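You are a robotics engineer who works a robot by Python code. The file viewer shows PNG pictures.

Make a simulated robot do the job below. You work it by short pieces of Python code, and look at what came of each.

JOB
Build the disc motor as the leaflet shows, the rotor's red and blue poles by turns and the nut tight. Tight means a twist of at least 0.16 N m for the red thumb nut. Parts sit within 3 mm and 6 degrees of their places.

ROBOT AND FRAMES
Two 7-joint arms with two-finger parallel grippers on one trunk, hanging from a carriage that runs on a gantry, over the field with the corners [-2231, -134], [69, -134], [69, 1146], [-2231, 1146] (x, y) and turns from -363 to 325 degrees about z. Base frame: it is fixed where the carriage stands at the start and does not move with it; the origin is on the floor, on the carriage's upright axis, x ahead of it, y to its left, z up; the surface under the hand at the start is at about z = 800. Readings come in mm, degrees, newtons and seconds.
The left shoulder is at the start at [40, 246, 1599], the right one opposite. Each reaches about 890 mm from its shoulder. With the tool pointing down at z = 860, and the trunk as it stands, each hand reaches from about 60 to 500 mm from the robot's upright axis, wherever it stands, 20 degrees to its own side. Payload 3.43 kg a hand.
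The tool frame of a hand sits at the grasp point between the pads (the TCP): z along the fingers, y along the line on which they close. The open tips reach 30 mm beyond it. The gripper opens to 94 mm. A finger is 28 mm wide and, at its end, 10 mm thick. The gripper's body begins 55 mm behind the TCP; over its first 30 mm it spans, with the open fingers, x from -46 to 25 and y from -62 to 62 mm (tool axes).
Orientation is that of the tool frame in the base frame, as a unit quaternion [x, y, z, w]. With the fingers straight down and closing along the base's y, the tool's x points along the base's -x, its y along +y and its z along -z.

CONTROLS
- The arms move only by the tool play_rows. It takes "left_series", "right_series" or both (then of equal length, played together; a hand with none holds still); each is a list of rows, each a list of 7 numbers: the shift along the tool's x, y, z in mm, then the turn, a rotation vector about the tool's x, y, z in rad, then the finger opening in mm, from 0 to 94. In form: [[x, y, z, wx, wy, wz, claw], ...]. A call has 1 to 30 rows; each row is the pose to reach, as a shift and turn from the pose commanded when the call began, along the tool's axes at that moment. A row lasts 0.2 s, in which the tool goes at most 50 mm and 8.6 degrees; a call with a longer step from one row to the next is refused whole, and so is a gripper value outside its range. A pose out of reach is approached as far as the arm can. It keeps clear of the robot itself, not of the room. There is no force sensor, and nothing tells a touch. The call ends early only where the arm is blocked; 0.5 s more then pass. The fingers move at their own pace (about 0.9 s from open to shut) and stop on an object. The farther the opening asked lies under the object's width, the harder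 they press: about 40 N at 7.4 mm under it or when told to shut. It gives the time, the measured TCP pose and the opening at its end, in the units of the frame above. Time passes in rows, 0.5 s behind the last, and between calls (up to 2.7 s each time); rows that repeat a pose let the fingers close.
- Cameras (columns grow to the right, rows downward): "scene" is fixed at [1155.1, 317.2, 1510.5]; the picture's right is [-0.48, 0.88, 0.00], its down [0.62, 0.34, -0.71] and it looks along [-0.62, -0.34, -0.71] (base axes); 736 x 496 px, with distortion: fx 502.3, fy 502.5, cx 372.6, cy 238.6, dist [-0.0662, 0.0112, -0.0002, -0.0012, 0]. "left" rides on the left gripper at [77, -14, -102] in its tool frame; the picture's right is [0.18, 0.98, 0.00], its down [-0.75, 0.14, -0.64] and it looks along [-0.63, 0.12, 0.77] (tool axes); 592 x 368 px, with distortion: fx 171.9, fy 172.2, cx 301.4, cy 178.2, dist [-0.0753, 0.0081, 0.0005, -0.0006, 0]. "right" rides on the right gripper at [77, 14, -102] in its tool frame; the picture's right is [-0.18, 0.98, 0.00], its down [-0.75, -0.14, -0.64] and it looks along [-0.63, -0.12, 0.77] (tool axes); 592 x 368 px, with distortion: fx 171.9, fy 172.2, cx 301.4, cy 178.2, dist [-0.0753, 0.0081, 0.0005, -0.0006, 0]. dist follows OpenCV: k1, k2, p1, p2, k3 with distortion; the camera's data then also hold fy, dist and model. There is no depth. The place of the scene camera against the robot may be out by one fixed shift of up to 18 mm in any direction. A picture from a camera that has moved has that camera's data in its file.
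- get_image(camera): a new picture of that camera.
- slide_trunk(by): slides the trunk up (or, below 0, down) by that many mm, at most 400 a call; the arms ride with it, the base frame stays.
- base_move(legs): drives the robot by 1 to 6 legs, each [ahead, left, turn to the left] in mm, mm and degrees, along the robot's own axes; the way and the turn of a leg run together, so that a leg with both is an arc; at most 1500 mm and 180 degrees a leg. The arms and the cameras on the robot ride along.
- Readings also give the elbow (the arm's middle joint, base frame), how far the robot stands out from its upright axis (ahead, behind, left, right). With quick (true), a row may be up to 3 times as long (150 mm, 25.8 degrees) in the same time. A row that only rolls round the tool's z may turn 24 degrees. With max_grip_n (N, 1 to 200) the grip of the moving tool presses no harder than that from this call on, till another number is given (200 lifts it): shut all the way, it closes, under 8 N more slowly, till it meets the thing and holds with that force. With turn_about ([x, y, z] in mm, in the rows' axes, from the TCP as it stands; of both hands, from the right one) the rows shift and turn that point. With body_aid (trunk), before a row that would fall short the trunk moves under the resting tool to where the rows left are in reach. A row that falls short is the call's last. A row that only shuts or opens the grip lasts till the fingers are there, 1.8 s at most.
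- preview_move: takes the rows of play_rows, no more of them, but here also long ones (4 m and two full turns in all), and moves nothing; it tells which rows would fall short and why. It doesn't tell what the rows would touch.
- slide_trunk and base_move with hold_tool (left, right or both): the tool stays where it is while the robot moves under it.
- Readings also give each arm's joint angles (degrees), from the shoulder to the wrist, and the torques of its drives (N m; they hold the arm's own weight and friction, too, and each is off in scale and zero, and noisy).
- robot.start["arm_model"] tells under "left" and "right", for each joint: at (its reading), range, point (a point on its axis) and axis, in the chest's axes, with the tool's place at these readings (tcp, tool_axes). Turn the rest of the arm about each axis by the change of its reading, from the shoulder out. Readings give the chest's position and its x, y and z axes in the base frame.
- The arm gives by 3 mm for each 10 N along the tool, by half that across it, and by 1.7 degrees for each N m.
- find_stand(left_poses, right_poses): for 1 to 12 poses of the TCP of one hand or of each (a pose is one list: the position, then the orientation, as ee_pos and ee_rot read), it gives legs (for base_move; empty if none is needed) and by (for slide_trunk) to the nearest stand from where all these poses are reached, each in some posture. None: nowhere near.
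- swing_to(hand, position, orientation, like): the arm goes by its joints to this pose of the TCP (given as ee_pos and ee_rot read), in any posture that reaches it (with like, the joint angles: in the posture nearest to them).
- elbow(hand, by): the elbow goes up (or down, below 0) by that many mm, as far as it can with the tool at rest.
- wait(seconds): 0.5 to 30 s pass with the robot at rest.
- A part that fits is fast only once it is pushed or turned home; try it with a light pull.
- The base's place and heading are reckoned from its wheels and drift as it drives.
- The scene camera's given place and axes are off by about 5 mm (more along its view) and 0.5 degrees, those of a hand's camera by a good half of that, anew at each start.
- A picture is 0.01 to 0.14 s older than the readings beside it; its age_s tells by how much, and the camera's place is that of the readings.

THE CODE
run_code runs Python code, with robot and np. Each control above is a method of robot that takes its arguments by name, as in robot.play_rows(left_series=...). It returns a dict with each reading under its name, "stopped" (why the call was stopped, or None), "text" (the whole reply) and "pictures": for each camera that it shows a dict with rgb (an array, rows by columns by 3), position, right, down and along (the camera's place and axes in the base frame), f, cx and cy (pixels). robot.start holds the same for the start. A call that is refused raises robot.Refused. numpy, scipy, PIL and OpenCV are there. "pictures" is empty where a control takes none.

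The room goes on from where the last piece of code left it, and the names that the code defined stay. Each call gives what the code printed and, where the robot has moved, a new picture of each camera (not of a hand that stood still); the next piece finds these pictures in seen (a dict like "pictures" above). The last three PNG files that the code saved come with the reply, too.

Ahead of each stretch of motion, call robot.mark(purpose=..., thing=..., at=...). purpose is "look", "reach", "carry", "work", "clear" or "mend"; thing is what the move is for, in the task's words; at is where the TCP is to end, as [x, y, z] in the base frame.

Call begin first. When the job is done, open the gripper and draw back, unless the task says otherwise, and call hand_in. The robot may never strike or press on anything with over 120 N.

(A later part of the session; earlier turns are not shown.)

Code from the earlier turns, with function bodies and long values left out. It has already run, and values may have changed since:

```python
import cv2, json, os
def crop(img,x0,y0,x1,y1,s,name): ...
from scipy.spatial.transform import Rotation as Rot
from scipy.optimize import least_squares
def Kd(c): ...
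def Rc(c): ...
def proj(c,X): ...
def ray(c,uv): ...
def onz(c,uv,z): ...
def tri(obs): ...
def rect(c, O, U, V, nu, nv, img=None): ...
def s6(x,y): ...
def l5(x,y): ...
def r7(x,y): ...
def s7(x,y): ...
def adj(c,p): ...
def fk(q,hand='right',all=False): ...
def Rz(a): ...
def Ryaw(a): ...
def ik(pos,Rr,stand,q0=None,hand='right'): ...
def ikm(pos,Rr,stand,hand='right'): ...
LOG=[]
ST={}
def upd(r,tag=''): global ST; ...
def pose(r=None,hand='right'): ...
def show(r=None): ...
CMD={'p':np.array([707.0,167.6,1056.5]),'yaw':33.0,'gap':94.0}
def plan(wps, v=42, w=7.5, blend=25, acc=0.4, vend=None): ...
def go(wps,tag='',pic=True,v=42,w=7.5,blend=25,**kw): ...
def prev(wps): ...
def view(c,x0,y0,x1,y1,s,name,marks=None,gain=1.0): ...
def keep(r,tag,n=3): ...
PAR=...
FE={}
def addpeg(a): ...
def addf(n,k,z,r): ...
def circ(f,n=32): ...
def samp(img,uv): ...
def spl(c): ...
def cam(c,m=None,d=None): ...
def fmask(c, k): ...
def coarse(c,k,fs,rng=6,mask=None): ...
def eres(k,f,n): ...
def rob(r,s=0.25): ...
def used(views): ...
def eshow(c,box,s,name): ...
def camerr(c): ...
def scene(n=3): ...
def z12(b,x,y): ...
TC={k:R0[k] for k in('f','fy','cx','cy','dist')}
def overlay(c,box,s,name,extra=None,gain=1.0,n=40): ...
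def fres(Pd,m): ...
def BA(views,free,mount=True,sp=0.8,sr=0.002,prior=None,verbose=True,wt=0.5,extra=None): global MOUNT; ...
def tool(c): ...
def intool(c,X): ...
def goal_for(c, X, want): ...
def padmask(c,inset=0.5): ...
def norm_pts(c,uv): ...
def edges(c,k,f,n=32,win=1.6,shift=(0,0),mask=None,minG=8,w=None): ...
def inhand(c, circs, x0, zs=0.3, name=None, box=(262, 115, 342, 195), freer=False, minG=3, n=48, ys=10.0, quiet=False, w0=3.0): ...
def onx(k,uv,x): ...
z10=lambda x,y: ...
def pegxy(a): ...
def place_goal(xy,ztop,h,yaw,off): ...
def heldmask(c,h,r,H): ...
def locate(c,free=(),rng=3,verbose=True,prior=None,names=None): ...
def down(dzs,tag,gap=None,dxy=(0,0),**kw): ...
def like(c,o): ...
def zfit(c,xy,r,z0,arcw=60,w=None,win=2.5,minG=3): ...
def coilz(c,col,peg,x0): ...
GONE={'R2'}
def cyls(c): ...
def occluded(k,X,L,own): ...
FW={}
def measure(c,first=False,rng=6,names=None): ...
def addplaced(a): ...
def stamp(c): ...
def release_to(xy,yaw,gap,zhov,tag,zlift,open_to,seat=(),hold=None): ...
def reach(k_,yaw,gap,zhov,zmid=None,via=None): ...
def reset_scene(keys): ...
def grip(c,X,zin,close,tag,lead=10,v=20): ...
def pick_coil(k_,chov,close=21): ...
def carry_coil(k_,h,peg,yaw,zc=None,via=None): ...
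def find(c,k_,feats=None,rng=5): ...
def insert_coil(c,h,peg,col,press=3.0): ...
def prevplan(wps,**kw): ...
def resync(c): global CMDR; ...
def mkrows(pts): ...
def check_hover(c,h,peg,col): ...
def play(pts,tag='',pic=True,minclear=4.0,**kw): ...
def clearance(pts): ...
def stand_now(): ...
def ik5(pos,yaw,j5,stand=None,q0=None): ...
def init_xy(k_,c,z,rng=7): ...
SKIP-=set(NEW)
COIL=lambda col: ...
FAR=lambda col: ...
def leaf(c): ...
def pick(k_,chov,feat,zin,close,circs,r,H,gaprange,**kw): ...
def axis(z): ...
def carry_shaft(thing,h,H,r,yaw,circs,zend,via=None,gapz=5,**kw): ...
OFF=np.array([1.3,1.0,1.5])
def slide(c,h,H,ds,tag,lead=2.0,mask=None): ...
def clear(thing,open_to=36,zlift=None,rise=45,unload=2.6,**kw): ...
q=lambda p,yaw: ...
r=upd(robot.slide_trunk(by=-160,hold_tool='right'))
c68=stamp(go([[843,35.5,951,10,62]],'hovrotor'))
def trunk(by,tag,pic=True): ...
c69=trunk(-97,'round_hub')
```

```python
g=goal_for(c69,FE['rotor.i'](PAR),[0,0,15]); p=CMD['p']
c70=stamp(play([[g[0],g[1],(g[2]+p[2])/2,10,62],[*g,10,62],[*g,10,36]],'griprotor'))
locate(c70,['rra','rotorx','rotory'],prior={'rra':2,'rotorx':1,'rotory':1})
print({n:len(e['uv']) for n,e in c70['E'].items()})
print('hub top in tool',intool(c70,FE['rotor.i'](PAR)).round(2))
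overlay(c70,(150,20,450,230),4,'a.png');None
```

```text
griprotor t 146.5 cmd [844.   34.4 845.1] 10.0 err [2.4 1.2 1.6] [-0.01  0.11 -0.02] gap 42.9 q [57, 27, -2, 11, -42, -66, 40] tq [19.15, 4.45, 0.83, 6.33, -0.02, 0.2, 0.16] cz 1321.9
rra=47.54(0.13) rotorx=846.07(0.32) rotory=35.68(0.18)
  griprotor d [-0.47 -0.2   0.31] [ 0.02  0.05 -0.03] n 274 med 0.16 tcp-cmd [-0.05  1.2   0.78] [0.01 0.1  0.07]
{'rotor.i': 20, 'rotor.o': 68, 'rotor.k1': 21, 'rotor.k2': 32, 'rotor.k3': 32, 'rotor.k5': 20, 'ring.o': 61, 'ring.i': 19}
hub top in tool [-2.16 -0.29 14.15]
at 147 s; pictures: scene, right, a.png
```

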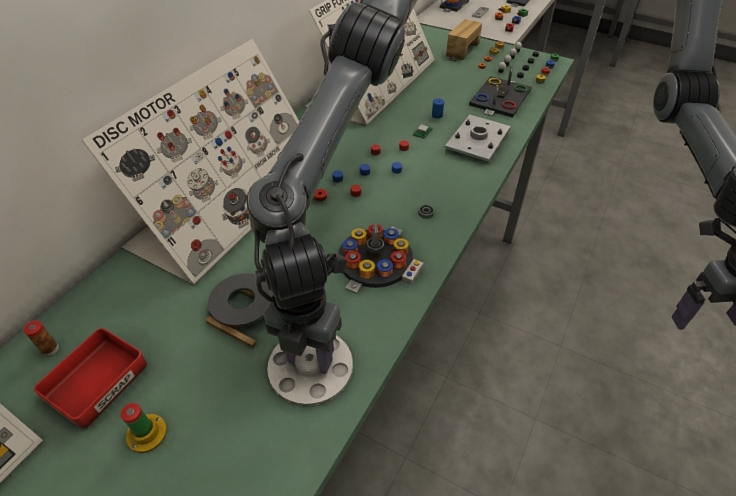

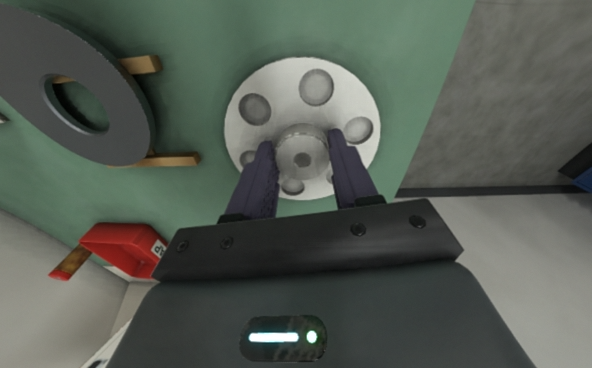

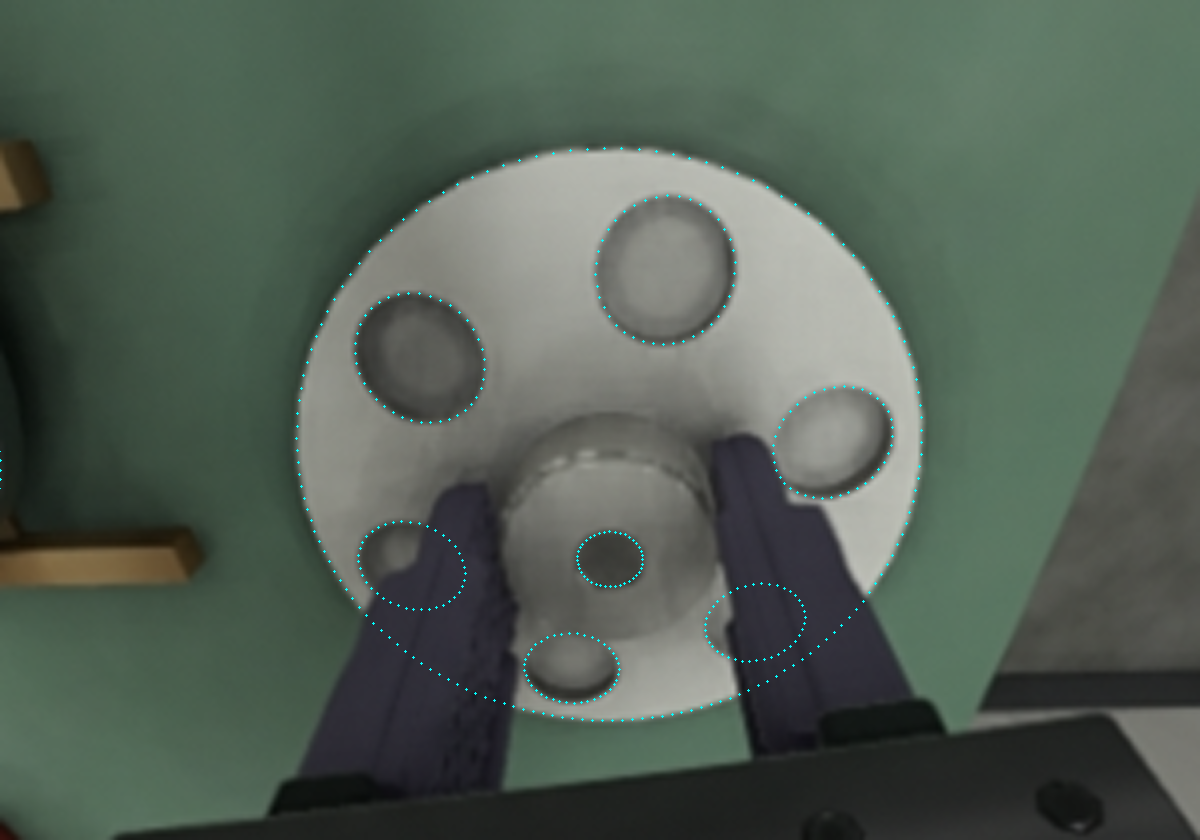

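```python
ROTOR_F=['rotor.i','rotor.o']+['rotor.k%d'%i for i in range(6)]
def body_fit(c,feats,x0,sig=(3,3,3,3,3,3),name=None,box=(200,40,400,215),quiet=False,win0=2.5,ws=None):
    # feats: circles (x,y,z,r) in the part's frame (z down like the tool); x=[tx,ty,tz,rx,ry,rz(deg)] in the tool frame
    k0=cam(TC); mk=padmask(c,1.5); cv2.fillConvexPoly(mk,np.array([[140,228],[440,190],[592,368],[60,368]],np.int32),1); x=np.array(x0,float)
    def kk(x):
        Rm=Rot.from_rotvec(np.radians([x[3],x[4],0])).as_matrix()@Rz(x[5]); k=dict(k0); k['position']=Rm.T@(k0['position']-x[:3]); k['right'],k['down'],k['along']=Rc(k0)@Rm; return k
    for it,win in enumerate((win0,1.6,1.3)):
        k=kk(x); E=[edges(c,k,f,96 if f[3]>40 else 32,win=win,mask=mk,minG=4,w=None if ws is None else ws[j]) for j,f in enumerate(feats)]
        N=[norm_pts(c,e['uv']) if e is not None and len(e['uv'])>5 else None for e in E]
        def fr(p):
            k=kk(p); return np.concatenate([0.5*rob(eres(k,f,n),0.6 if it==0 else 0.25) for f,n in zip(feats,N) if n is not None]+[(p-x0)/np.array(sig)])
        s=least_squares(fr,x); x=s.x
    k=kk(x); rr=np.concatenate([eres(k,f,n) for f,n in zip(feats,N) if n is not None]); sd=np.sqrt(np.diag(np.linalg.inv(s.jac.T@s.jac)))
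    if not quiet: print('in hand',x.round(2),'sd',sd.round(2),'n',len(rr),'med',np.median(np.abs(rr)).round(3))
    if name: view(c,*box,6,name,np.vstack([proj(k,circ(f,60)) for f in feats]))
    return x
RF=[(0,0,0,PAR['rrh']),(0,0,PAR['zr']-PAR['zrd'],PAR['rrd'])]+[(PAR['Rk']*np.cos(np.radians(60*i)),PAR['Rk']*np.sin(np.radians(60*i)),PAR['zr']-PAR['zrd'],PAR['rk']) for i in range(6)]
e=intool(c70,FE['rotor.k0'](PAR))-intool(c70,FE['rotor.i'](PAR)); a0=np.degrees(np.arctan2(e[1],e[0]))
xr0=body_fit(c70,RF,[*intool(c70,FE['rotor.i'](PAR)),0,0,a0])
robot.mark(purpose='carry',thing='white rotor',at=[593,12,883])
GONE.add('rotor')
c71=trunk(112,'lift')
xr=body_fit(c71,RF,xr0,name='a.png')
```

```text
in hand [-2.1600e+00 -2.5000e-01  1.4140e+01  1.2000e-01 -3.0000e-02  1.4257e+02] sd [0.07 0.11 0.12 0.18 0.15 0.09] n 223 med 0.154
lift t 148.4 chest [60.6, 130.5, 1434.2] dz 112.3 tcp moved [ -1.6  -1.3 110.7] err [ 0.8 -0.1 -0. ] tq [20.11, 5.69, 1.31, 7.36, -0.11, 0.06, 0.23] gap 43.0
in hand [-2.1300e+00 -3.1000e-01  1.4150e+01 -1.0000e-02 -7.0000e-02  1.4253e+02] sd [0.07 0.1  0.12 0.18 0.15 0.09] n 222 med 0.17
at 148 s; pictures: scene, right, left, a.png
```

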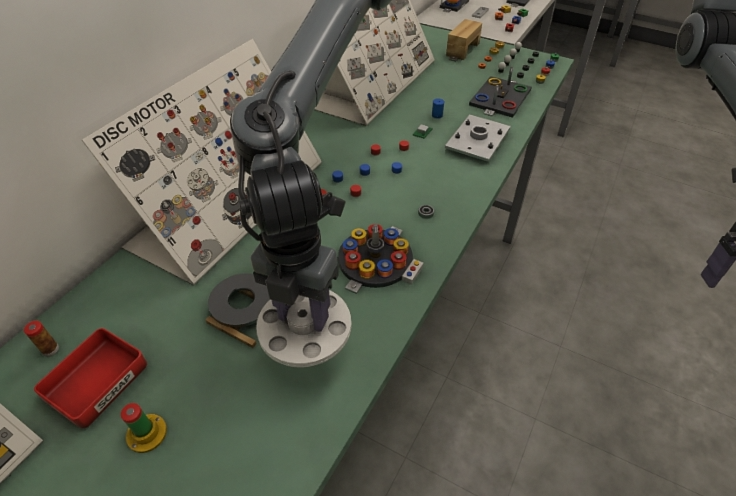

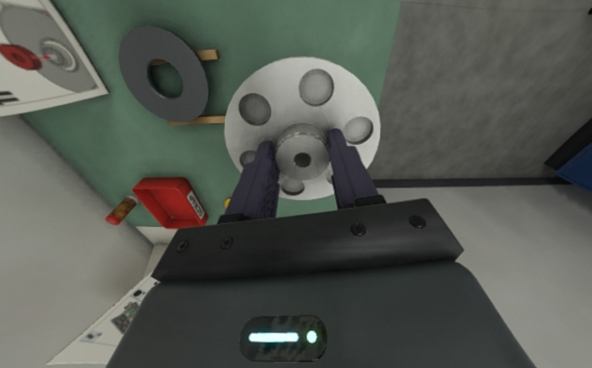

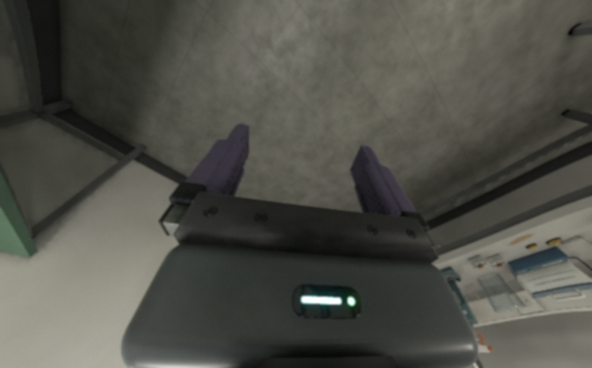

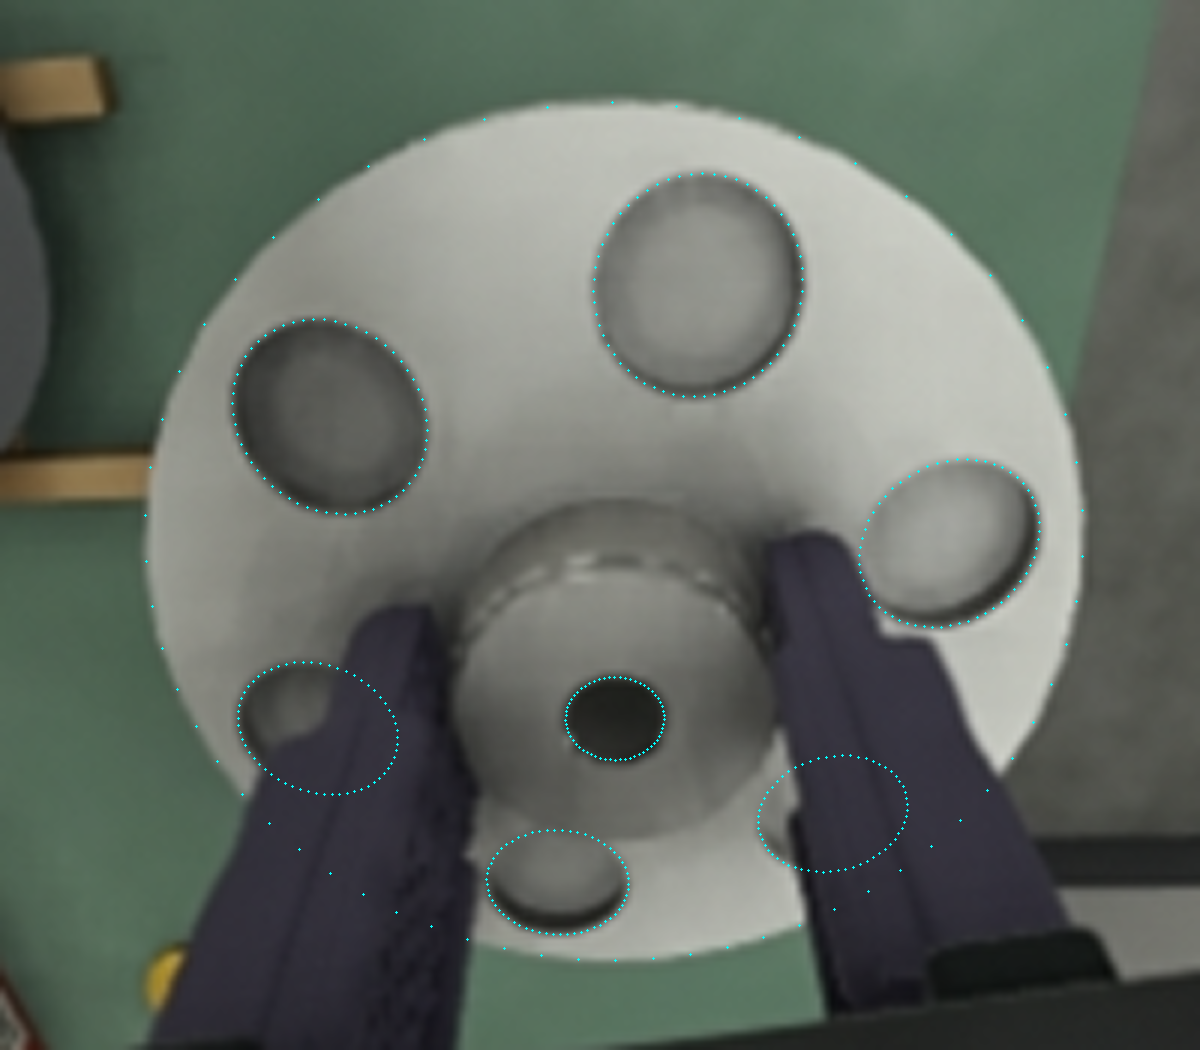

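```python
hR=xr[:3].copy(); HR=29.5; yawR=10+60-PAR['rra']
HELD=(66.5,hR[2]+HR,43)
g=place_goal(axis(0)[:2],PAR['zs']+6+HR,hR,yawR,OFF); print(g,yawR)
p=CMD['p']
c72=stamp(go([[g[0],g[1],p[2]-2,yawR,36],[*g,yawR,36]],'hovshaft',blend=20,minclear=2.5))
xr=body_fit(c72,RF,xr)
def discmask(x,r=68,z0=19,z1=30):
    k=cam(TC); uv=np.vstack([proj(k,circ((x[0],x[1],x[2]+dz,r),48)) for dz in(z0,z1)])
    m=np.zeros((368,592),np.uint8); cv2.fillConvexPoly(m,cv2.convexHull(np.round(uv).astype(np.int32)),1); return m
c72['extra_mask']=discmask(xr)
print('raw shaft tip in tool',intool(c72,axis(PAR['zs'])).round(2))
overlay(c72,(0,0,592,240),2,'a.png')
overlay(c72,(220,0,400,100),7,'b.png');None
```

```text
[589.79313197  10.21534283 937.05221631] 22.45717423196883
[[829.  33. 957.  11.  36.]
 [798.  30. 957.  12.  36.]
 [760.  26. 957.  14.  36.]
 [722.  23. 956.  16.  36.]
 [683.  19. 956.  18.  36.]
 [645.  15. 956.  20.  36.]
 [611.  12. 956.  21.  36.]
 [590.  10. 949.  22.  36.]
 [590.  10. 937.  22.  36.]]
Traceback (most recent call last):
  File "code88", line 6, in <module>
    c72=stamp(go([[g[0],g[1],p[2]-2,yawR,36],[*g,yawR,36]],'hovshaft',blend=20,minclear=2.5))
              ~~^^^^^^^^^^^^^^^^^^^^^^^^^^^^^^^^^^^^^^^^^^^^^^^^^^^^^^^^^^^^^^^^^^^^^^^^^^^^
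  File "code8", line 54, in go
    return play(plan(wps,v,w,blend),tag,pic,**kw)
  File "code49", line 20, in play
    return _play(pts,tag,pic,**kw)
  File "code44", line 8, in play
    print(ch.round(0)); raise RuntimeError('not moved: '+pv['text'])
                        ^^^^^^^^^^^^^^^^^^^^^^^^^^^^^^^^^^^^^^^^^^^^
RuntimeError: not moved: right hand would fall short: row 6, 7, 8, 9 (row 6: the arm would meet the robot's body; short by 10.0 mm and 0.0 degrees; another posture of the arm reaches the last pose; with body_aid the robot looks for a place from which the rows are in reach)
at 148 s; pictures: scene
```

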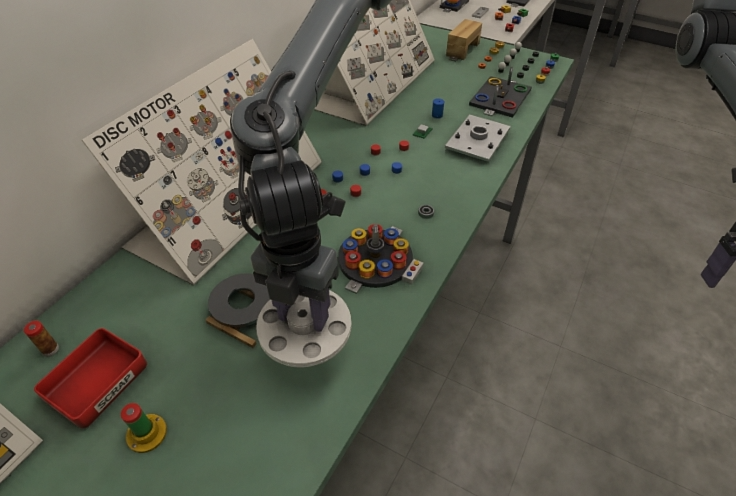

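```python
p=CMD['p'].copy()
def test(wps,**kw):
    tr=plan(wps,**kw); t=robot.preview_move(right_series=mkrows(tr[:30]))['text']; return len(tr),t[:150]
for yaw in (22.46,-37.54,10,40):
    for v in (42,30):
        print(yaw,v,test([[g[0],g[1],p[2]-2,yaw,36],[*g,yaw,36],[g[0],g[1],880,yaw,36]],blend=20,v=v))
for dz in (-10,-20):
    print(dz,test([[760,26,p[2]+dz,14,36],[g[0],g[1],p[2]+dz,yawR,36],[g[0],g[1],880,yawR,36]],blend=20))
show()
```

```text
22.46 42 (10, "right hand would fall short: row 6, 7 (row 6: the arm would meet the robot's body; short by 20.0 mm and 1.0 degrees; another posture of the arm reache")
22.46 30 (13, "right hand would fall short: row 7, 8, 9, 10 (row 7: the arm would meet the robot's body; short by 6.0 mm and 0.0 degrees; another posture of the arm ")
-37.54 42 (11, 'every row is in reach')
-37.54 30 (13, 'every row is in reach')
10 42 (10, 'every row is in reach')
10 30 (13, 'every row is in reach')
40 42 (10, 'every row is in reach')
40 30 (13, 'every row is in reach')
-10 (10, "right hand would fall short: row 7 (row 7: the arm would meet the robot's body; short by 12.0 mm and 1.0 degrees; another posture of the arm reaches t")
-20 (10, 'every row is in reach')
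t 148.4 tcp [844.8  34.3 957.4] yaw/tilt [ 9.98  0.11 -0.01] gap 43.0 q [57.0, 27.0, -1.8, 11.5, -41.7, -65.7, 39.8] tq [20.11, 5.69, 1.31, 7.36, -0.11, 0.06, 0.23] elbow [539.9, -34.9, 1297.2] chest [60.6, 130.5, 1434.2]
at 148 s; pictures: scene
```

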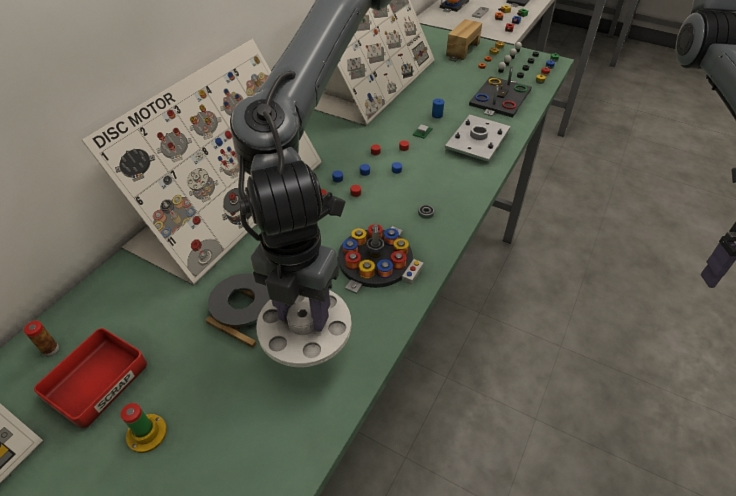

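```python
for z in (935,947,957,975):
    out=[]
    for yaw in (-37.5,-20,0,10,16,22.5,30,40):
        n,t=test([[760,26,z,10+(yaw-10)*.33,36],[g[0],g[1],z,yaw,36],[g[0],g[1],900,yaw,36],[g[0],g[1],880,yaw,36]],blend=15,v=36)
        out.append('ok' if 'every' in t else t.split('short: ')[1][:14]+'/'+t.split('short by ')[1][:5])
    print(z,out)
```

```text
935 ['ok', 'ok', 'ok', 'ok', 'ok', 'ok', 'ok', 'ok']
947 ['ok', 'ok', 'ok', 'ok', 'ok', 'ok', 'ok', 'ok']
957 ['ok', 'ok', 'ok', 'ok', 'ok', 'row 7, 8, 9 (r/29.0 ', 'ok', 'ok']
975 ['ok', 'ok', 'ok', 'ok', 'ok', 'ok', 'ok', 'ok']
at 148 s; pictures: scene
```

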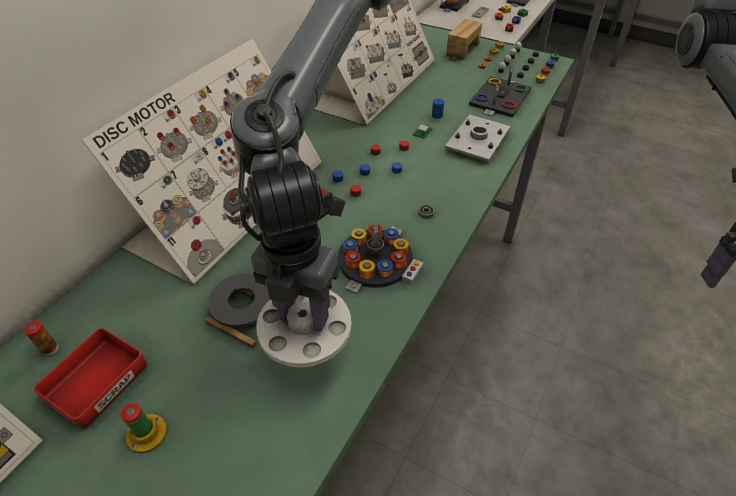

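```python
c72=stamp(go([[760,26,949,11,36],[g[0],g[1],948,18,36],[*g,yawR,36]],'hovshaft',blend=15,v=38,minclear=2.5))
xr=body_fit(c72,RF,xr)
def discmask(x,r=68,z0=19,z1=30):
    k=cam(TC); uv=np.vstack([proj(k,circ((x[0],x[1],x[2]+dz,r),48)) for dz in(z0,z1)])
    m=np.zeros((368,592),np.uint8); cv2.fillConvexPoly(m,cv2.convexHull(np.round(uv).astype(np.int32)),1); return m
c72['extra_mask']=discmask(xr)
print('raw shaft tip in tool',intool(c72,axis(PAR['zs'])).round(2))
overlay(c72,(0,0,592,240),2,'a.png')
overlay(c72,(220,0,400,100),7,'b.png');None
```

```text
[[830.  33. 956.  10.  36.]
 [803.  30. 953.  10.  36.]
 [770.  27. 950.  11.  36.]
 [736.  24. 949.  12.  36.]
 [702.  21. 949.  13.  36.]
 [668.  17. 948.  15.  36.]
 [634.  14. 948.  16.  36.]
 [603.  11. 948.  17.  36.]
 [590.  10. 942.  20.  36.]
 [590.  10. 937.  22.  36.]]
Traceback (most recent call last):
  File "code91", line 2, in <module>
    c72=stamp(go([[760,26,949,11,36],[g[0],g[1],948,18,36],[*g,yawR,36]],'hovshaft',blend=15,v=38,minclear=2.5))
              ~~^^^^^^^^^^^^^^^^^^^^^^^^^^^^^^^^^^^^^^^^^^^^^^^^^^^^^^^^^^^^^^^^^^^^^^^^^^^^^^^^^^^^^^^^^^^^^^^
  File "code8", line 54, in go
    return play(plan(wps,v,w,blend),tag,pic,**kw)
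  File "code49", line 20, in play
    return _play(pts,tag,pic,**kw)
  File "code44", line 8, in play
    print(ch.round(0)); raise RuntimeError('not moved: '+pv['text'])
                        ^^^^^^^^^^^^^^^^^^^^^^^^^^^^^^^^^^^^^^^^^^^^
RuntimeError: not moved: right hand would fall short: row 8 (row 8: the arm would meet the robot's body; short by 8.0 mm and 0.0 degrees; another posture of the arm reaches the last pose; with body_aid the robot looks for a place from which the rows are in reach)
at 148 s; pictures: scene
```

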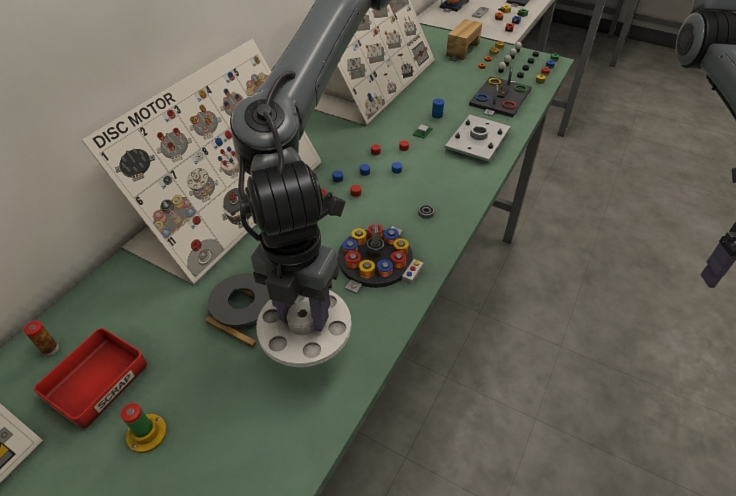

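```python
go([[735,24,953,14,36]],'in',pic=False)
r=upd(robot.slide_trunk(by=100,hold_tool='right')); show(); print('short' if 'out of reach' in r['text'] else 'ok', (pose(r)[0]-CMD['p']).round(1))
print(test([[g[0],g[1],951,yawR,36],[*g,yawR,36],[g[0],g[1],880,yawR,36]],blend=15,v=38))
```

```text
in t 150.0 cmd [735.  24. 953.] 14.0 err [ 0.5 -0.5  2.5] [-0.1  -0.13 -0.11] gap 43.0 q [30, 16, 32, 58, -84, -94, 68] tq [14.88, 5.38, -0.62, 7.4, -0.05, 0.26, 0.27] cz 1435.5
t 152.1 tcp [734.5  24.9 955.3] yaw/tilt [13.89 -0.13 -0.1 ] gap 43.0 q [25.5, 23.6, 7.2, 46.1, -52.4, -67.5, 51.8] tq [14.34, 7.36, 2.79, 7.0, -0.07, 0.11, 0.21] elbow [439.6, -83.6, 1269.7] chest [61.5, 130.8, 1534.9]
ok [-0.5  0.9  2.3]
(8, 'every row is in reach')
at 152 s; pictures: scene, right, left
```

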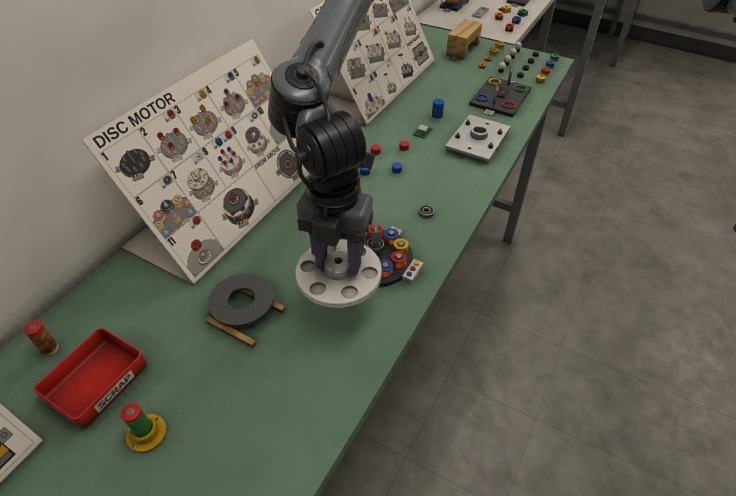

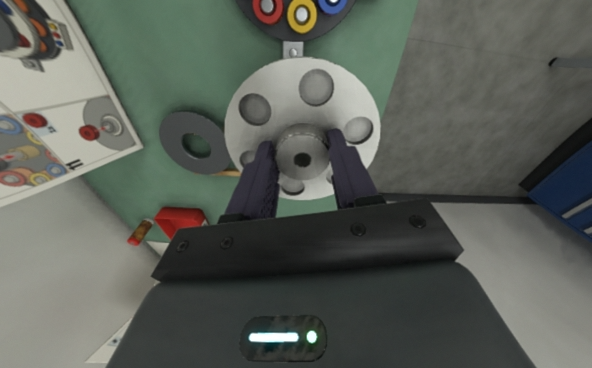

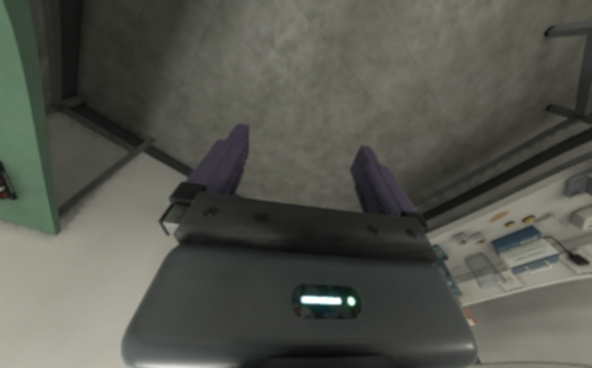

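```python
c72=stamp(go([[g[0],g[1],952,yawR,36],[*g,yawR,36]],'hovshaft',blend=15,v=38,minclear=2.5))
xr=body_fit(c72,RF,xr)
def discmask(x,r=68,z0=19,z1=30):
    k=cam(TC); uv=np.vstack([proj(k,circ((x[0],x[1],x[2]+dz,r),48)) for dz in(z0,z1)])
    m=np.zeros((368,592),np.uint8); cv2.fillConvexPoly(m,cv2.convexHull(np.round(uv).astype(np.int32)),1); return m
c72['extra_mask']=discmask(xr)
print('raw shaft tip in tool',intool(c72,axis(PAR['zs'])).round(2))
overlay(c72,(0,0,592,240),2,'a.png')
overlay(c72,(220,0,400,100),7,'b.png');None
```

```text
hovshaft t 154.1 cmd [589.8  10.2 937.1] 22.5 err [0.4 0.8 1.3] [-0.02  0.11 -0.08] gap 43.0 q [0, 17, 15, 79, -69, -72, 63] tq [7.47, 6.07, 2.71, 7.63, -0.1, 0.32, 0.14] cz 1534.8
in hand [-2.1800e+00 -2.8000e-01  1.4180e+01  0.0000e+00 -6.0000e-02  1.4251e+02] sd [0.07 0.1  0.12 0.17 0.15 0.08] n 224 med 0.176
raw shaft tip in tool [-4.15 -0.44 50.08]
at 154 s; pictures: scene, right, a.png, b.png
```

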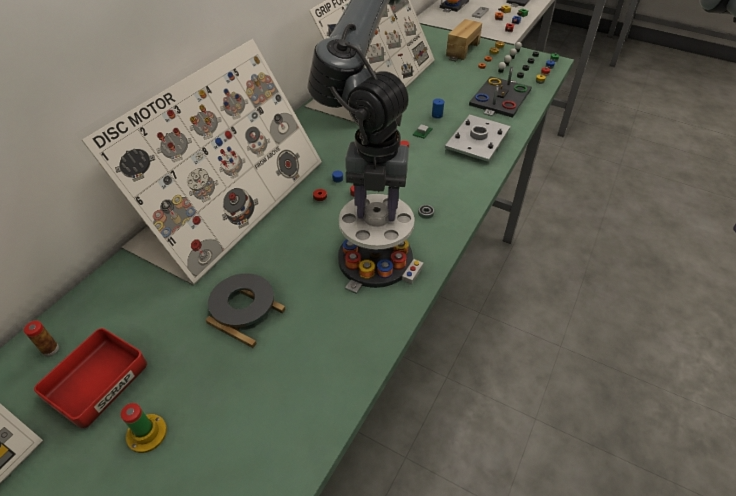

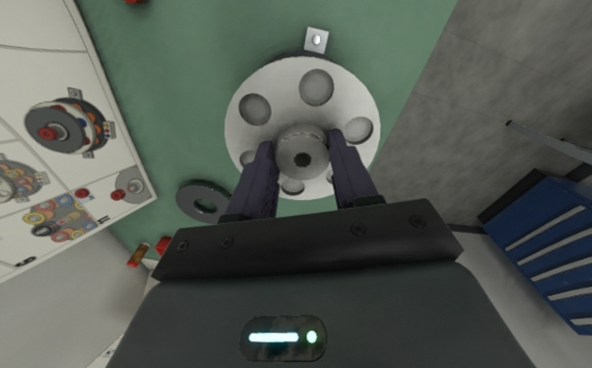

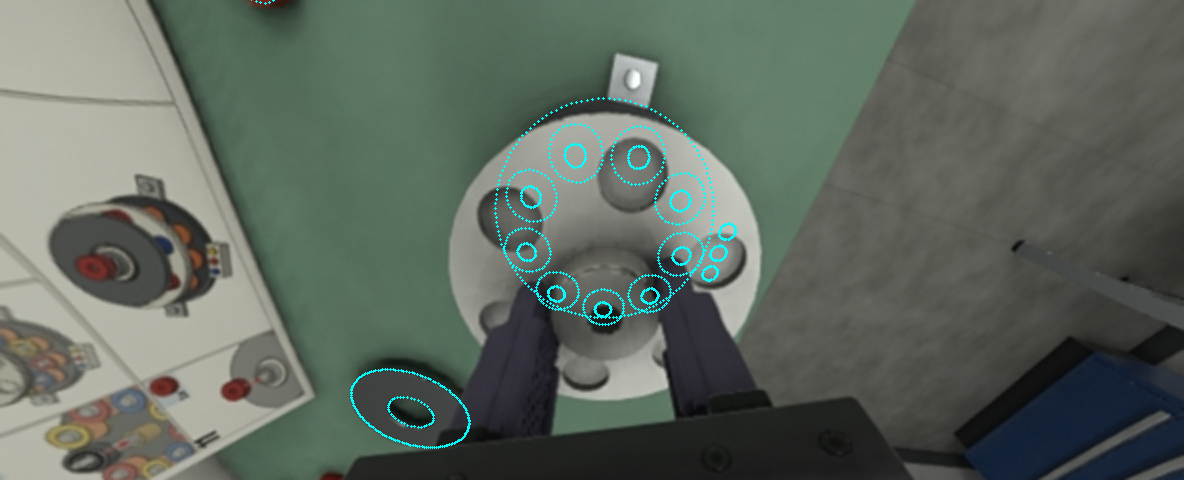

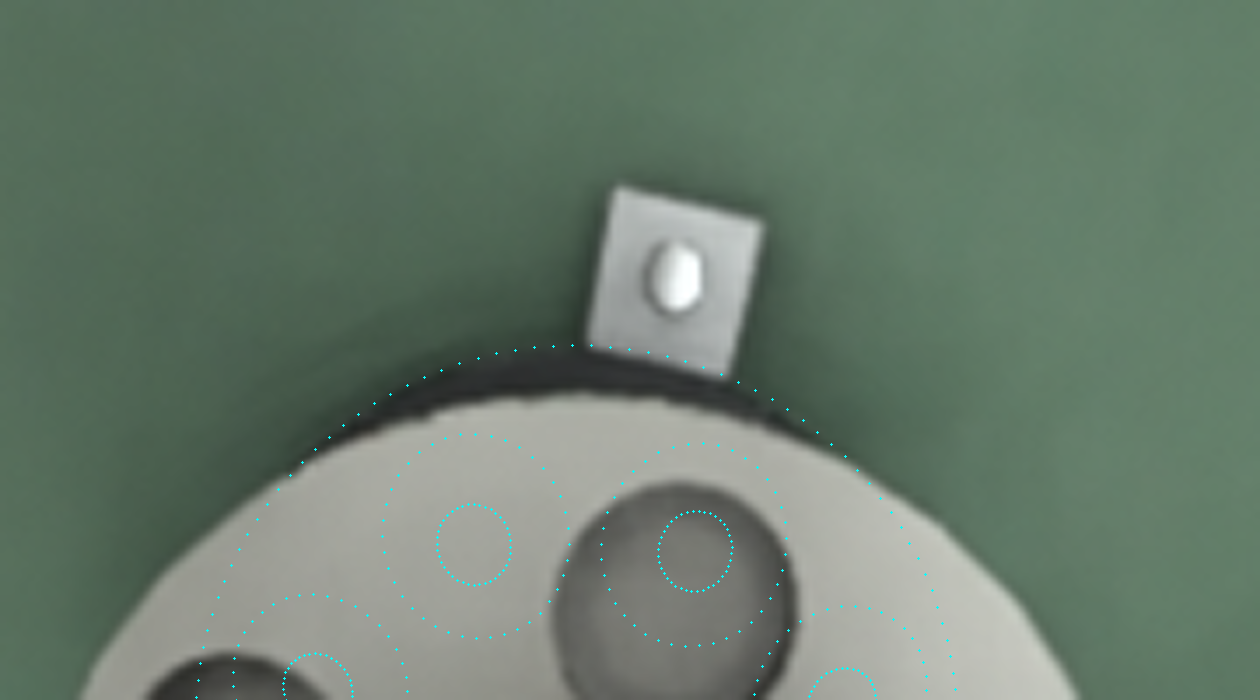

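```python
from scipy.ndimage import map_coordinates, gaussian_filter
def gray(c,sg=0.6):
    key='_g%g'%sg
    if key not in c: c[key]=gaussian_filter(np.log(c['img'].mean(2)+8),sg)
    return c[key]
def smp(c,k,X,sg=0.6):
    uv=proj(k,X); return map_coordinates(gray(c,sg),[uv[:,1],uv[:,0]],order=3,mode='nearest',prefilter=False)
def grid(x0,x1,y0,y1,z,s=1.0):
    a,b=np.meshgrid(np.arange(x0,x1,s),np.arange(y0,y1,s)); return np.c_[a.ravel(),b.ravel(),np.full(a.size,z)]
def nrm(v): v=v-v.mean(); return v/(v.std()+1e-6)
TAB=grid(494,520,-3,27,806.)
def tabshift(c,ref,P=TAB):
    b=nrm(smp(ref,cam(ref),P)); k=cam(c)
    s=least_squares(lambda d:nrm(smp(c,k,P+[d[0],d[1],0]))-b,[0,0],diff_step=None,x_scale=1,loss='soft_l1',f_scale=0.3)
    return s.x.round(2),round(float(np.std(s.fun)),2)
refs=[c for c in LOG if 'd' in c and np.linalg.norm(c['cp'][:2]-[592,11])<25 and c is not c72]
for rf in refs[-8:]: print(rf['tag'],rf['cp'].round(0),round(rf['cyaw']),'tab appears shifted by',tabshift(c72,rf))
# scene camera
s=scene(8); s['gap']=0
def scene_fit(s,feats,x0,ws=None,name=None,box=(320,180,440,300),zs=0.5,mask=None):
    x=np.array(x0,float)
    def fs(x): return [(x[0]+(Rz(x[3])@[f[0],f[1],0])[0],x[1]+(Rz(x[3])@[f[0],f[1],0])[1],x[2]+f[2],f[3]) for f in feats]
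    for it,win in enumerate((2.5,1.5,1.2)):
        E=[edges(s,s,f,96 if f[3]>40 else 24,win=win,minG=5,mask=mask,w=None if ws is None else ws[j]) for j,f in enumerate(fs(x))]
        N=[norm_pts(s,e['uv']) if e is not None and len(e['uv'])>5 else None for e in E]
        r=least_squares(lambda p:np.concatenate([0.5*rob(eres(s,f,n),0.5 if it==0 else 0.2) for f,n in zip(fs(p),N) if n is not None]+[[(p[2]-x0[2])/zs,(p[3]-x0[3])/10]]),x); x=r.x
    if name: view(s,*box,10,name,np.vstack([proj(s,circ(f,48)) for f in fs(x)]))
    return x
print([k for k in s if k!='img' and k!='rgb'])
RFW=[(f[0],f[1],-f[2],f[3]) for f in RF]
pt,Rt=tool(c72); Xh=pt+Rt@xr[:3]; print('hub top by hand pose',Xh.round(2))
print('scene',scene_fit(s,RFW,[*Xh,0],name='a.png',zs=0.05).round(2))
```

```text
hovshaft [592.  11. 929.] 10 tab appears shifted by (array([ 0.81, -0.67]), 0.13)
sp1 [591.  12. 904.] 10 tab appears shifted by (array([ 0.79, -0.63]), 0.14)
sp2 [591.  12. 847.] 10 tab appears shifted by (array([ 0.9, -0.7]), 0.19)
hovshaft [591.  11. 925.] 10 tab appears shifted by (array([ 0.73, -0.81]), 0.12)
b1 [595.  12. 911.] 10 tab appears shifted by (array([ 0.88, -0.76]), 0.13)
b2 [592.  12. 900.] 10 tab appears shifted by (array([ 0.73, -0.76]), 0.14)
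b3 [591.  12. 862.] 10 tab appears shifted by (array([ 0.67, -0.78]), 0.17)
brg on [591.  12. 927.] 10 tab appears shifted by (array([ 0.76, -0.88]), 0.13)
['position', 'right', 'down', 'along', 'f', 'cx', 'cy', 'fy', 'dist', 'model', 'age_s', 'gap']
hub top by hand pose [591.38  11.19 924.81]
scene [ 5.8961e+02  1.3950e+01  9.2481e+02 -4.2000e-01]
at 154 s; pictures: a.png
```

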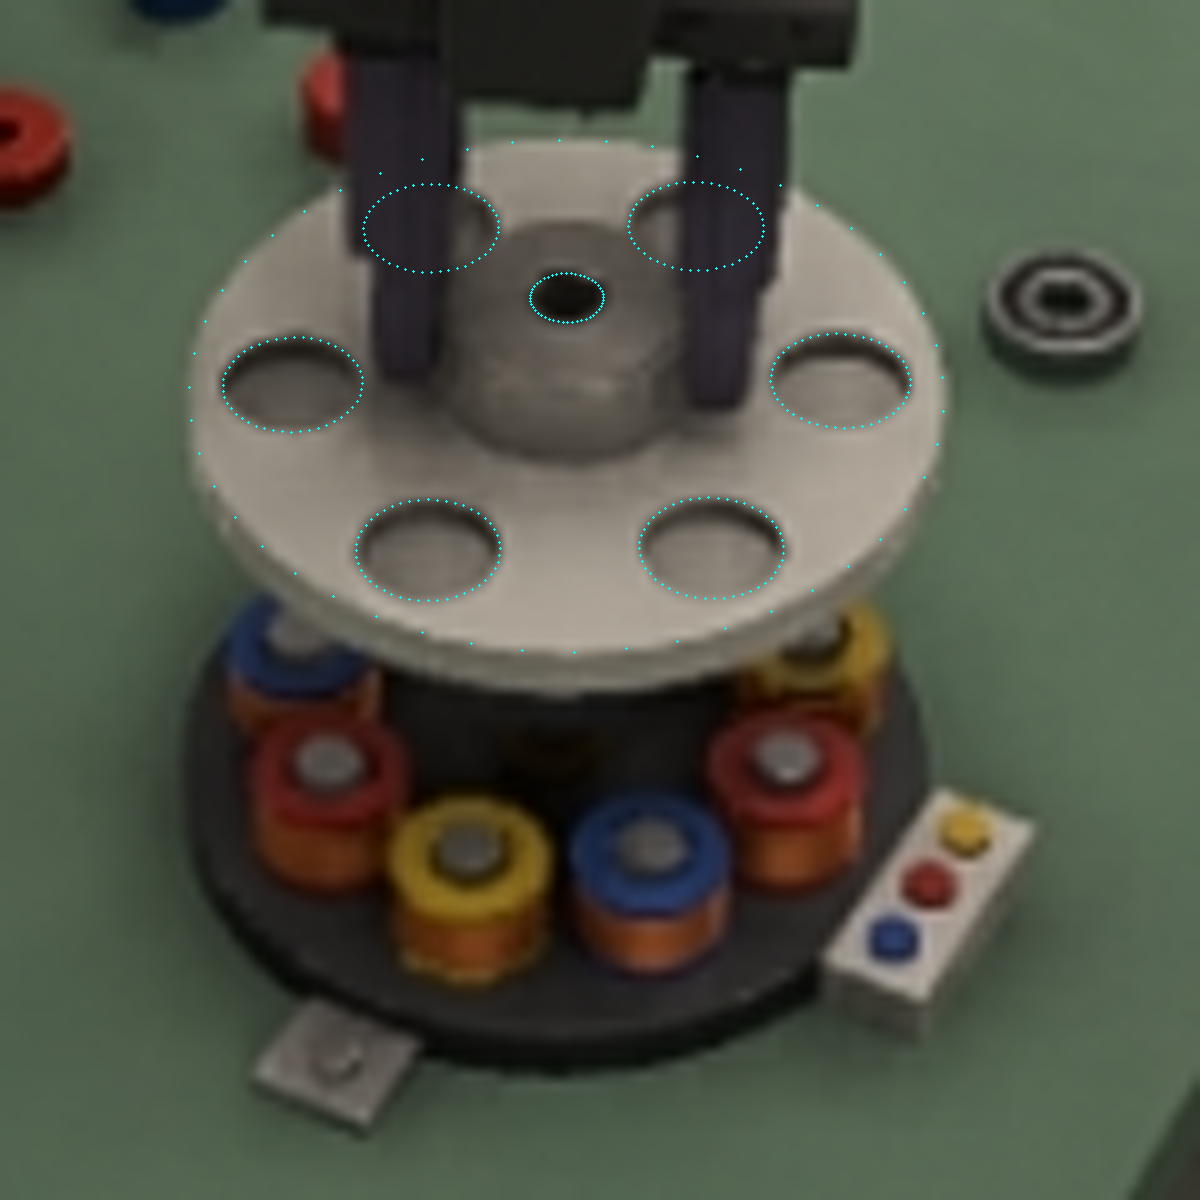

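```python
def scene_cal(s,names,x0=None,verbose=True):
    d=np.zeros(6) if x0 is None else np.array(x0,float)
    def kk(d):
        o={a:s[a] for a in('f','fy','cx','cy','dist')}; o['position']=np.array(s['position'])+d[:3]
        # rotate about the motor so that position and turn decouple
        Q=Rot.from_rotvec(d[3:]).as_matrix(); A=axis(830); o['position']=A+Q@(o['position']-A); o['right'],o['down'],o['along']=Rc(s)@Q.T; return o
    for it,win in enumerate((2.5,1.6,1.2)):
        k=kk(d); L=[]
        for n in names:
            f=FE[n](PAR); N=96 if f[3]>40 else 20
            e=edges(s,k,f,N,win=win,minG=6,w=FW.get(n,[-1,-1,-1] if n[0]=='p' and n[1].isdigit() else None))
            if e is None: continue
            X=circ(f,N)[e['idx']]; ok=np.ones(len(X),bool)
            if n[0] in 'mCn' or n in('ring.o','brg2.o'):
                u=(X[:,:2]-f[:2])/f[3]; w_=k['position'][:2]-f[:2]; ok=(u@(w_/np.linalg.norm(w_)))<0.25
            if ok.sum()>4: L.append((n,f,norm_pts(s,e['uv'][ok])))
        r=least_squares(lambda p:np.concatenate([0.5*rob(eres(kk(p),f,nn),0.5 if it==0 else 0.2) for n,f,nn in L]+[p[:3]/5,p[3:]/0.005]),d); d=r.x
    k=kk(d)
    if verbose: print('d',d[:3].round(2),np.degrees(d[3:]).round(2),{n:round(float(np.median(np.abs(eres(k,f,nn)))),2) for n,f,nn in L})
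    o=dict(s); o.update(k); o.pop('_spl',None); return o,d
nm=['p10','p50','p90','p330','C10.o','C50.o','C90.o','C330.o','ty','tr','tb','brg2.a','brg2.b','brg2.o','nut.o','mb1.o','ring.o']
s2,SD=scene_cal(s,nm)
print('scene',scene_fit(s2,RFW,[*Xh,0],zs=0.05).round(2))
print('scene z+1',scene_fit(s2,RFW,[*(Xh+[0,0,1]),0],zs=0.05).round(2))
view(s2,200,160,450,330,5,'a.png',np.vstack([proj(s2,circ(FE[n](PAR),40)) for n in nm]));None
```

```text
d [-1.19 -2.58 -2.15] [ 0.42 -0.07  0.04] {'p10': 0.29, 'p50': 0.16, 'p90': 0.09, 'p330': 0.09, 'C10.o': 0.08, 'C50.o': 0.12, 'C90.o': 0.11, 'C330.o': 0.14, 'ty': 0.22, 'tr': 0.16, 'tb': 0.15, 'brg2.a': 0.13, 'brg2.b': 0.12, 'brg2.o': 0.33, 'nut.o': 0.14, 'mb1.o': 0.04, 'ring.o': 0.1}
scene [ 5.9028e+02  1.1850e+01  9.2480e+02 -2.2000e-01]
scene z+1 [ 5.912e+02  1.235e+01  9.258e+02 -2.200e-01]
at 154 s; pictures: a.png
```

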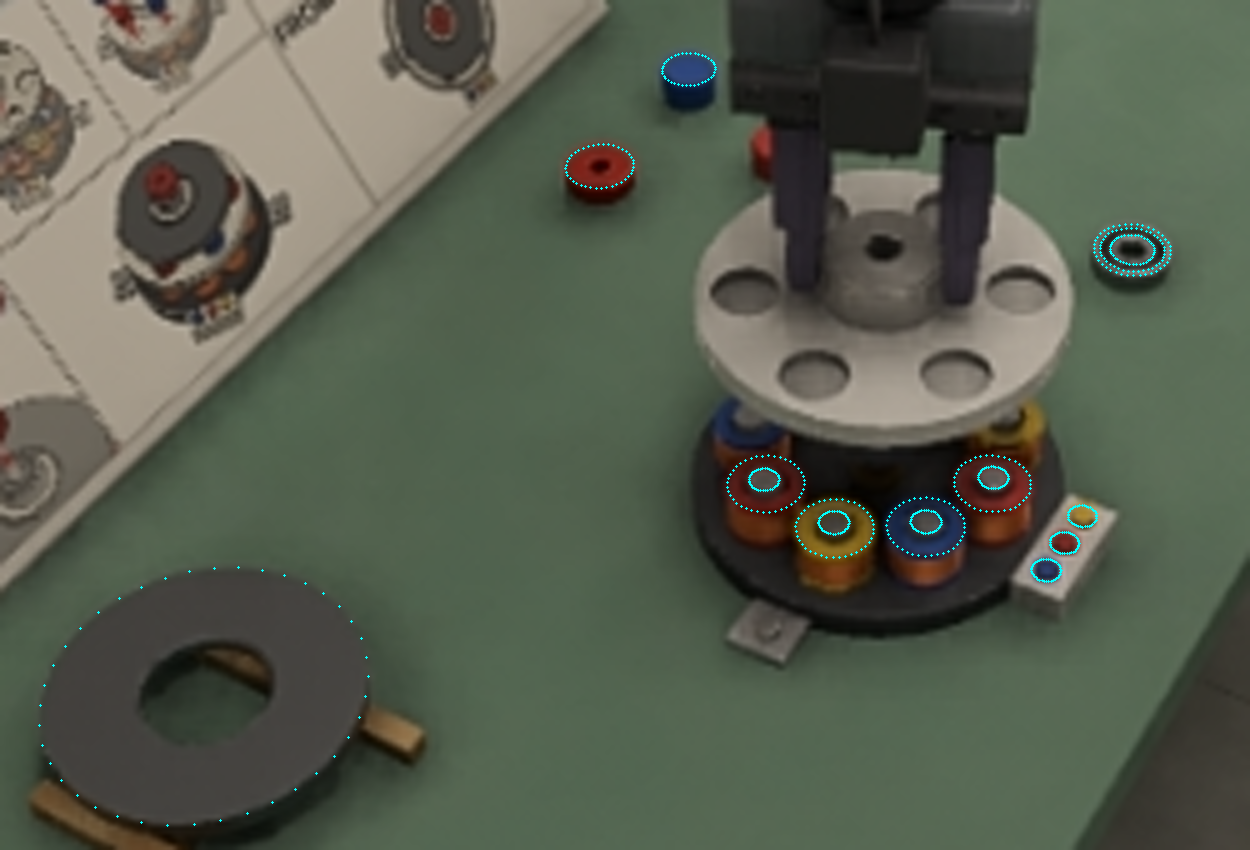

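```python
REFS=refs[-5:]
def scene2(n=6):
    s=scene(n); s['gap']=0
    o=dict(s); o.update({a:s2[a] for a in('position','right','down','along')}); return o
def rotor_where(c,name='a.png'):
    global xr
    xr=body_fit(c,RF,xr)
    sh=np.mean([tabshift(c,rf)[0] for rf in REFS[:3]],0); pt,Rt=tool(c); Xh=pt+Rt@xr[:3]
    s=scene2(); xs=scene_fit(s,RFW,[*Xh,0],zs=0.05,name=name)
    # height from the scene camera if the rotor is on the axis
    print('hub top: raw',Xh.round(2),'tab',(Xh[:2]-sh).round(2),'scene',xs.round(2),'axis',axis(0)[:2].round(2),'bottom',round(Xh[2]-HR,1))
    return Xh,Xh[:2]-sh,xs
c73=stamp(down([3,8,14],'r1',dxy=(2.7,-0.15)))
w=rotor_where(c73)
```

```text
[[592.  10. 934.  22.  36.]
 [592.  10. 929.  22.  36.]
 [592.  10. 923.  22.  36.]]
Traceback (most recent call last):
  File "code96", line 14, in <module>
    c73=stamp(down([3,8,14],'r1',dxy=(2.7,-0.15)))
              ~~~~^^^^^^^^^^^^^^^^^^^^^^^^^^^^^^^
  File "code26", line 4, in down
    return play([[p[0]+dxy[0],p[1]+dxy[1],p[2]-d,CMD['yaw'],gp] for d in dzs],tag,**kw)
  File "code49", line 19, in play
    if minclear is not None and cl[0]<minclear: print(np.round(pts)); raise RuntimeError('not moved, clearance %s'%(cl,))
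                                                                      ^^^^^^^^^^^^^^^^^^^^^^^^^^^^^^^^^^^^^^^^^^^^^^^^^^^
RuntimeError: not moved, clearance (np.float64(-10.600000000000023), 'shaft', array([592.,  10., 923.,  22.]))
at 154 s; pictures: none, as the robot has not moved
```

```python
c73=stamp(down([3,8,14],'r1',dxy=(2.7,-0.15),minclear=None))
w=rotor_where(c73)
```

```text
r1 t 155.0 cmd [592.5  10.1 923.1] 22.5 err [-0.9  0.2  2.5] [-0.04  0.22 -0.08] gap 43.0 q [0, 19, 12, 76, -64, -70, 60] tq [7.4, 6.98, 3.13, 7.62, -0.02, 0.23, 0.21] cz 1534.8
in hand [-2.1900e+00 -2.9000e-01  1.4180e+01 -2.0000e-02 -5.0000e-02  1.4251e+02] sd [0.07 0.1  0.12 0.17 0.14 0.08] n 223 med 0.179
hub top: raw [594.37  10.72 910.75] tab [593.54  11.73] scene [ 5.9209e+02  1.0890e+01  9.1075e+02 -1.4000e-01] axis [593.18  11.74] bottom 881.3
at 155 s; pictures: scene, right, a.png
```

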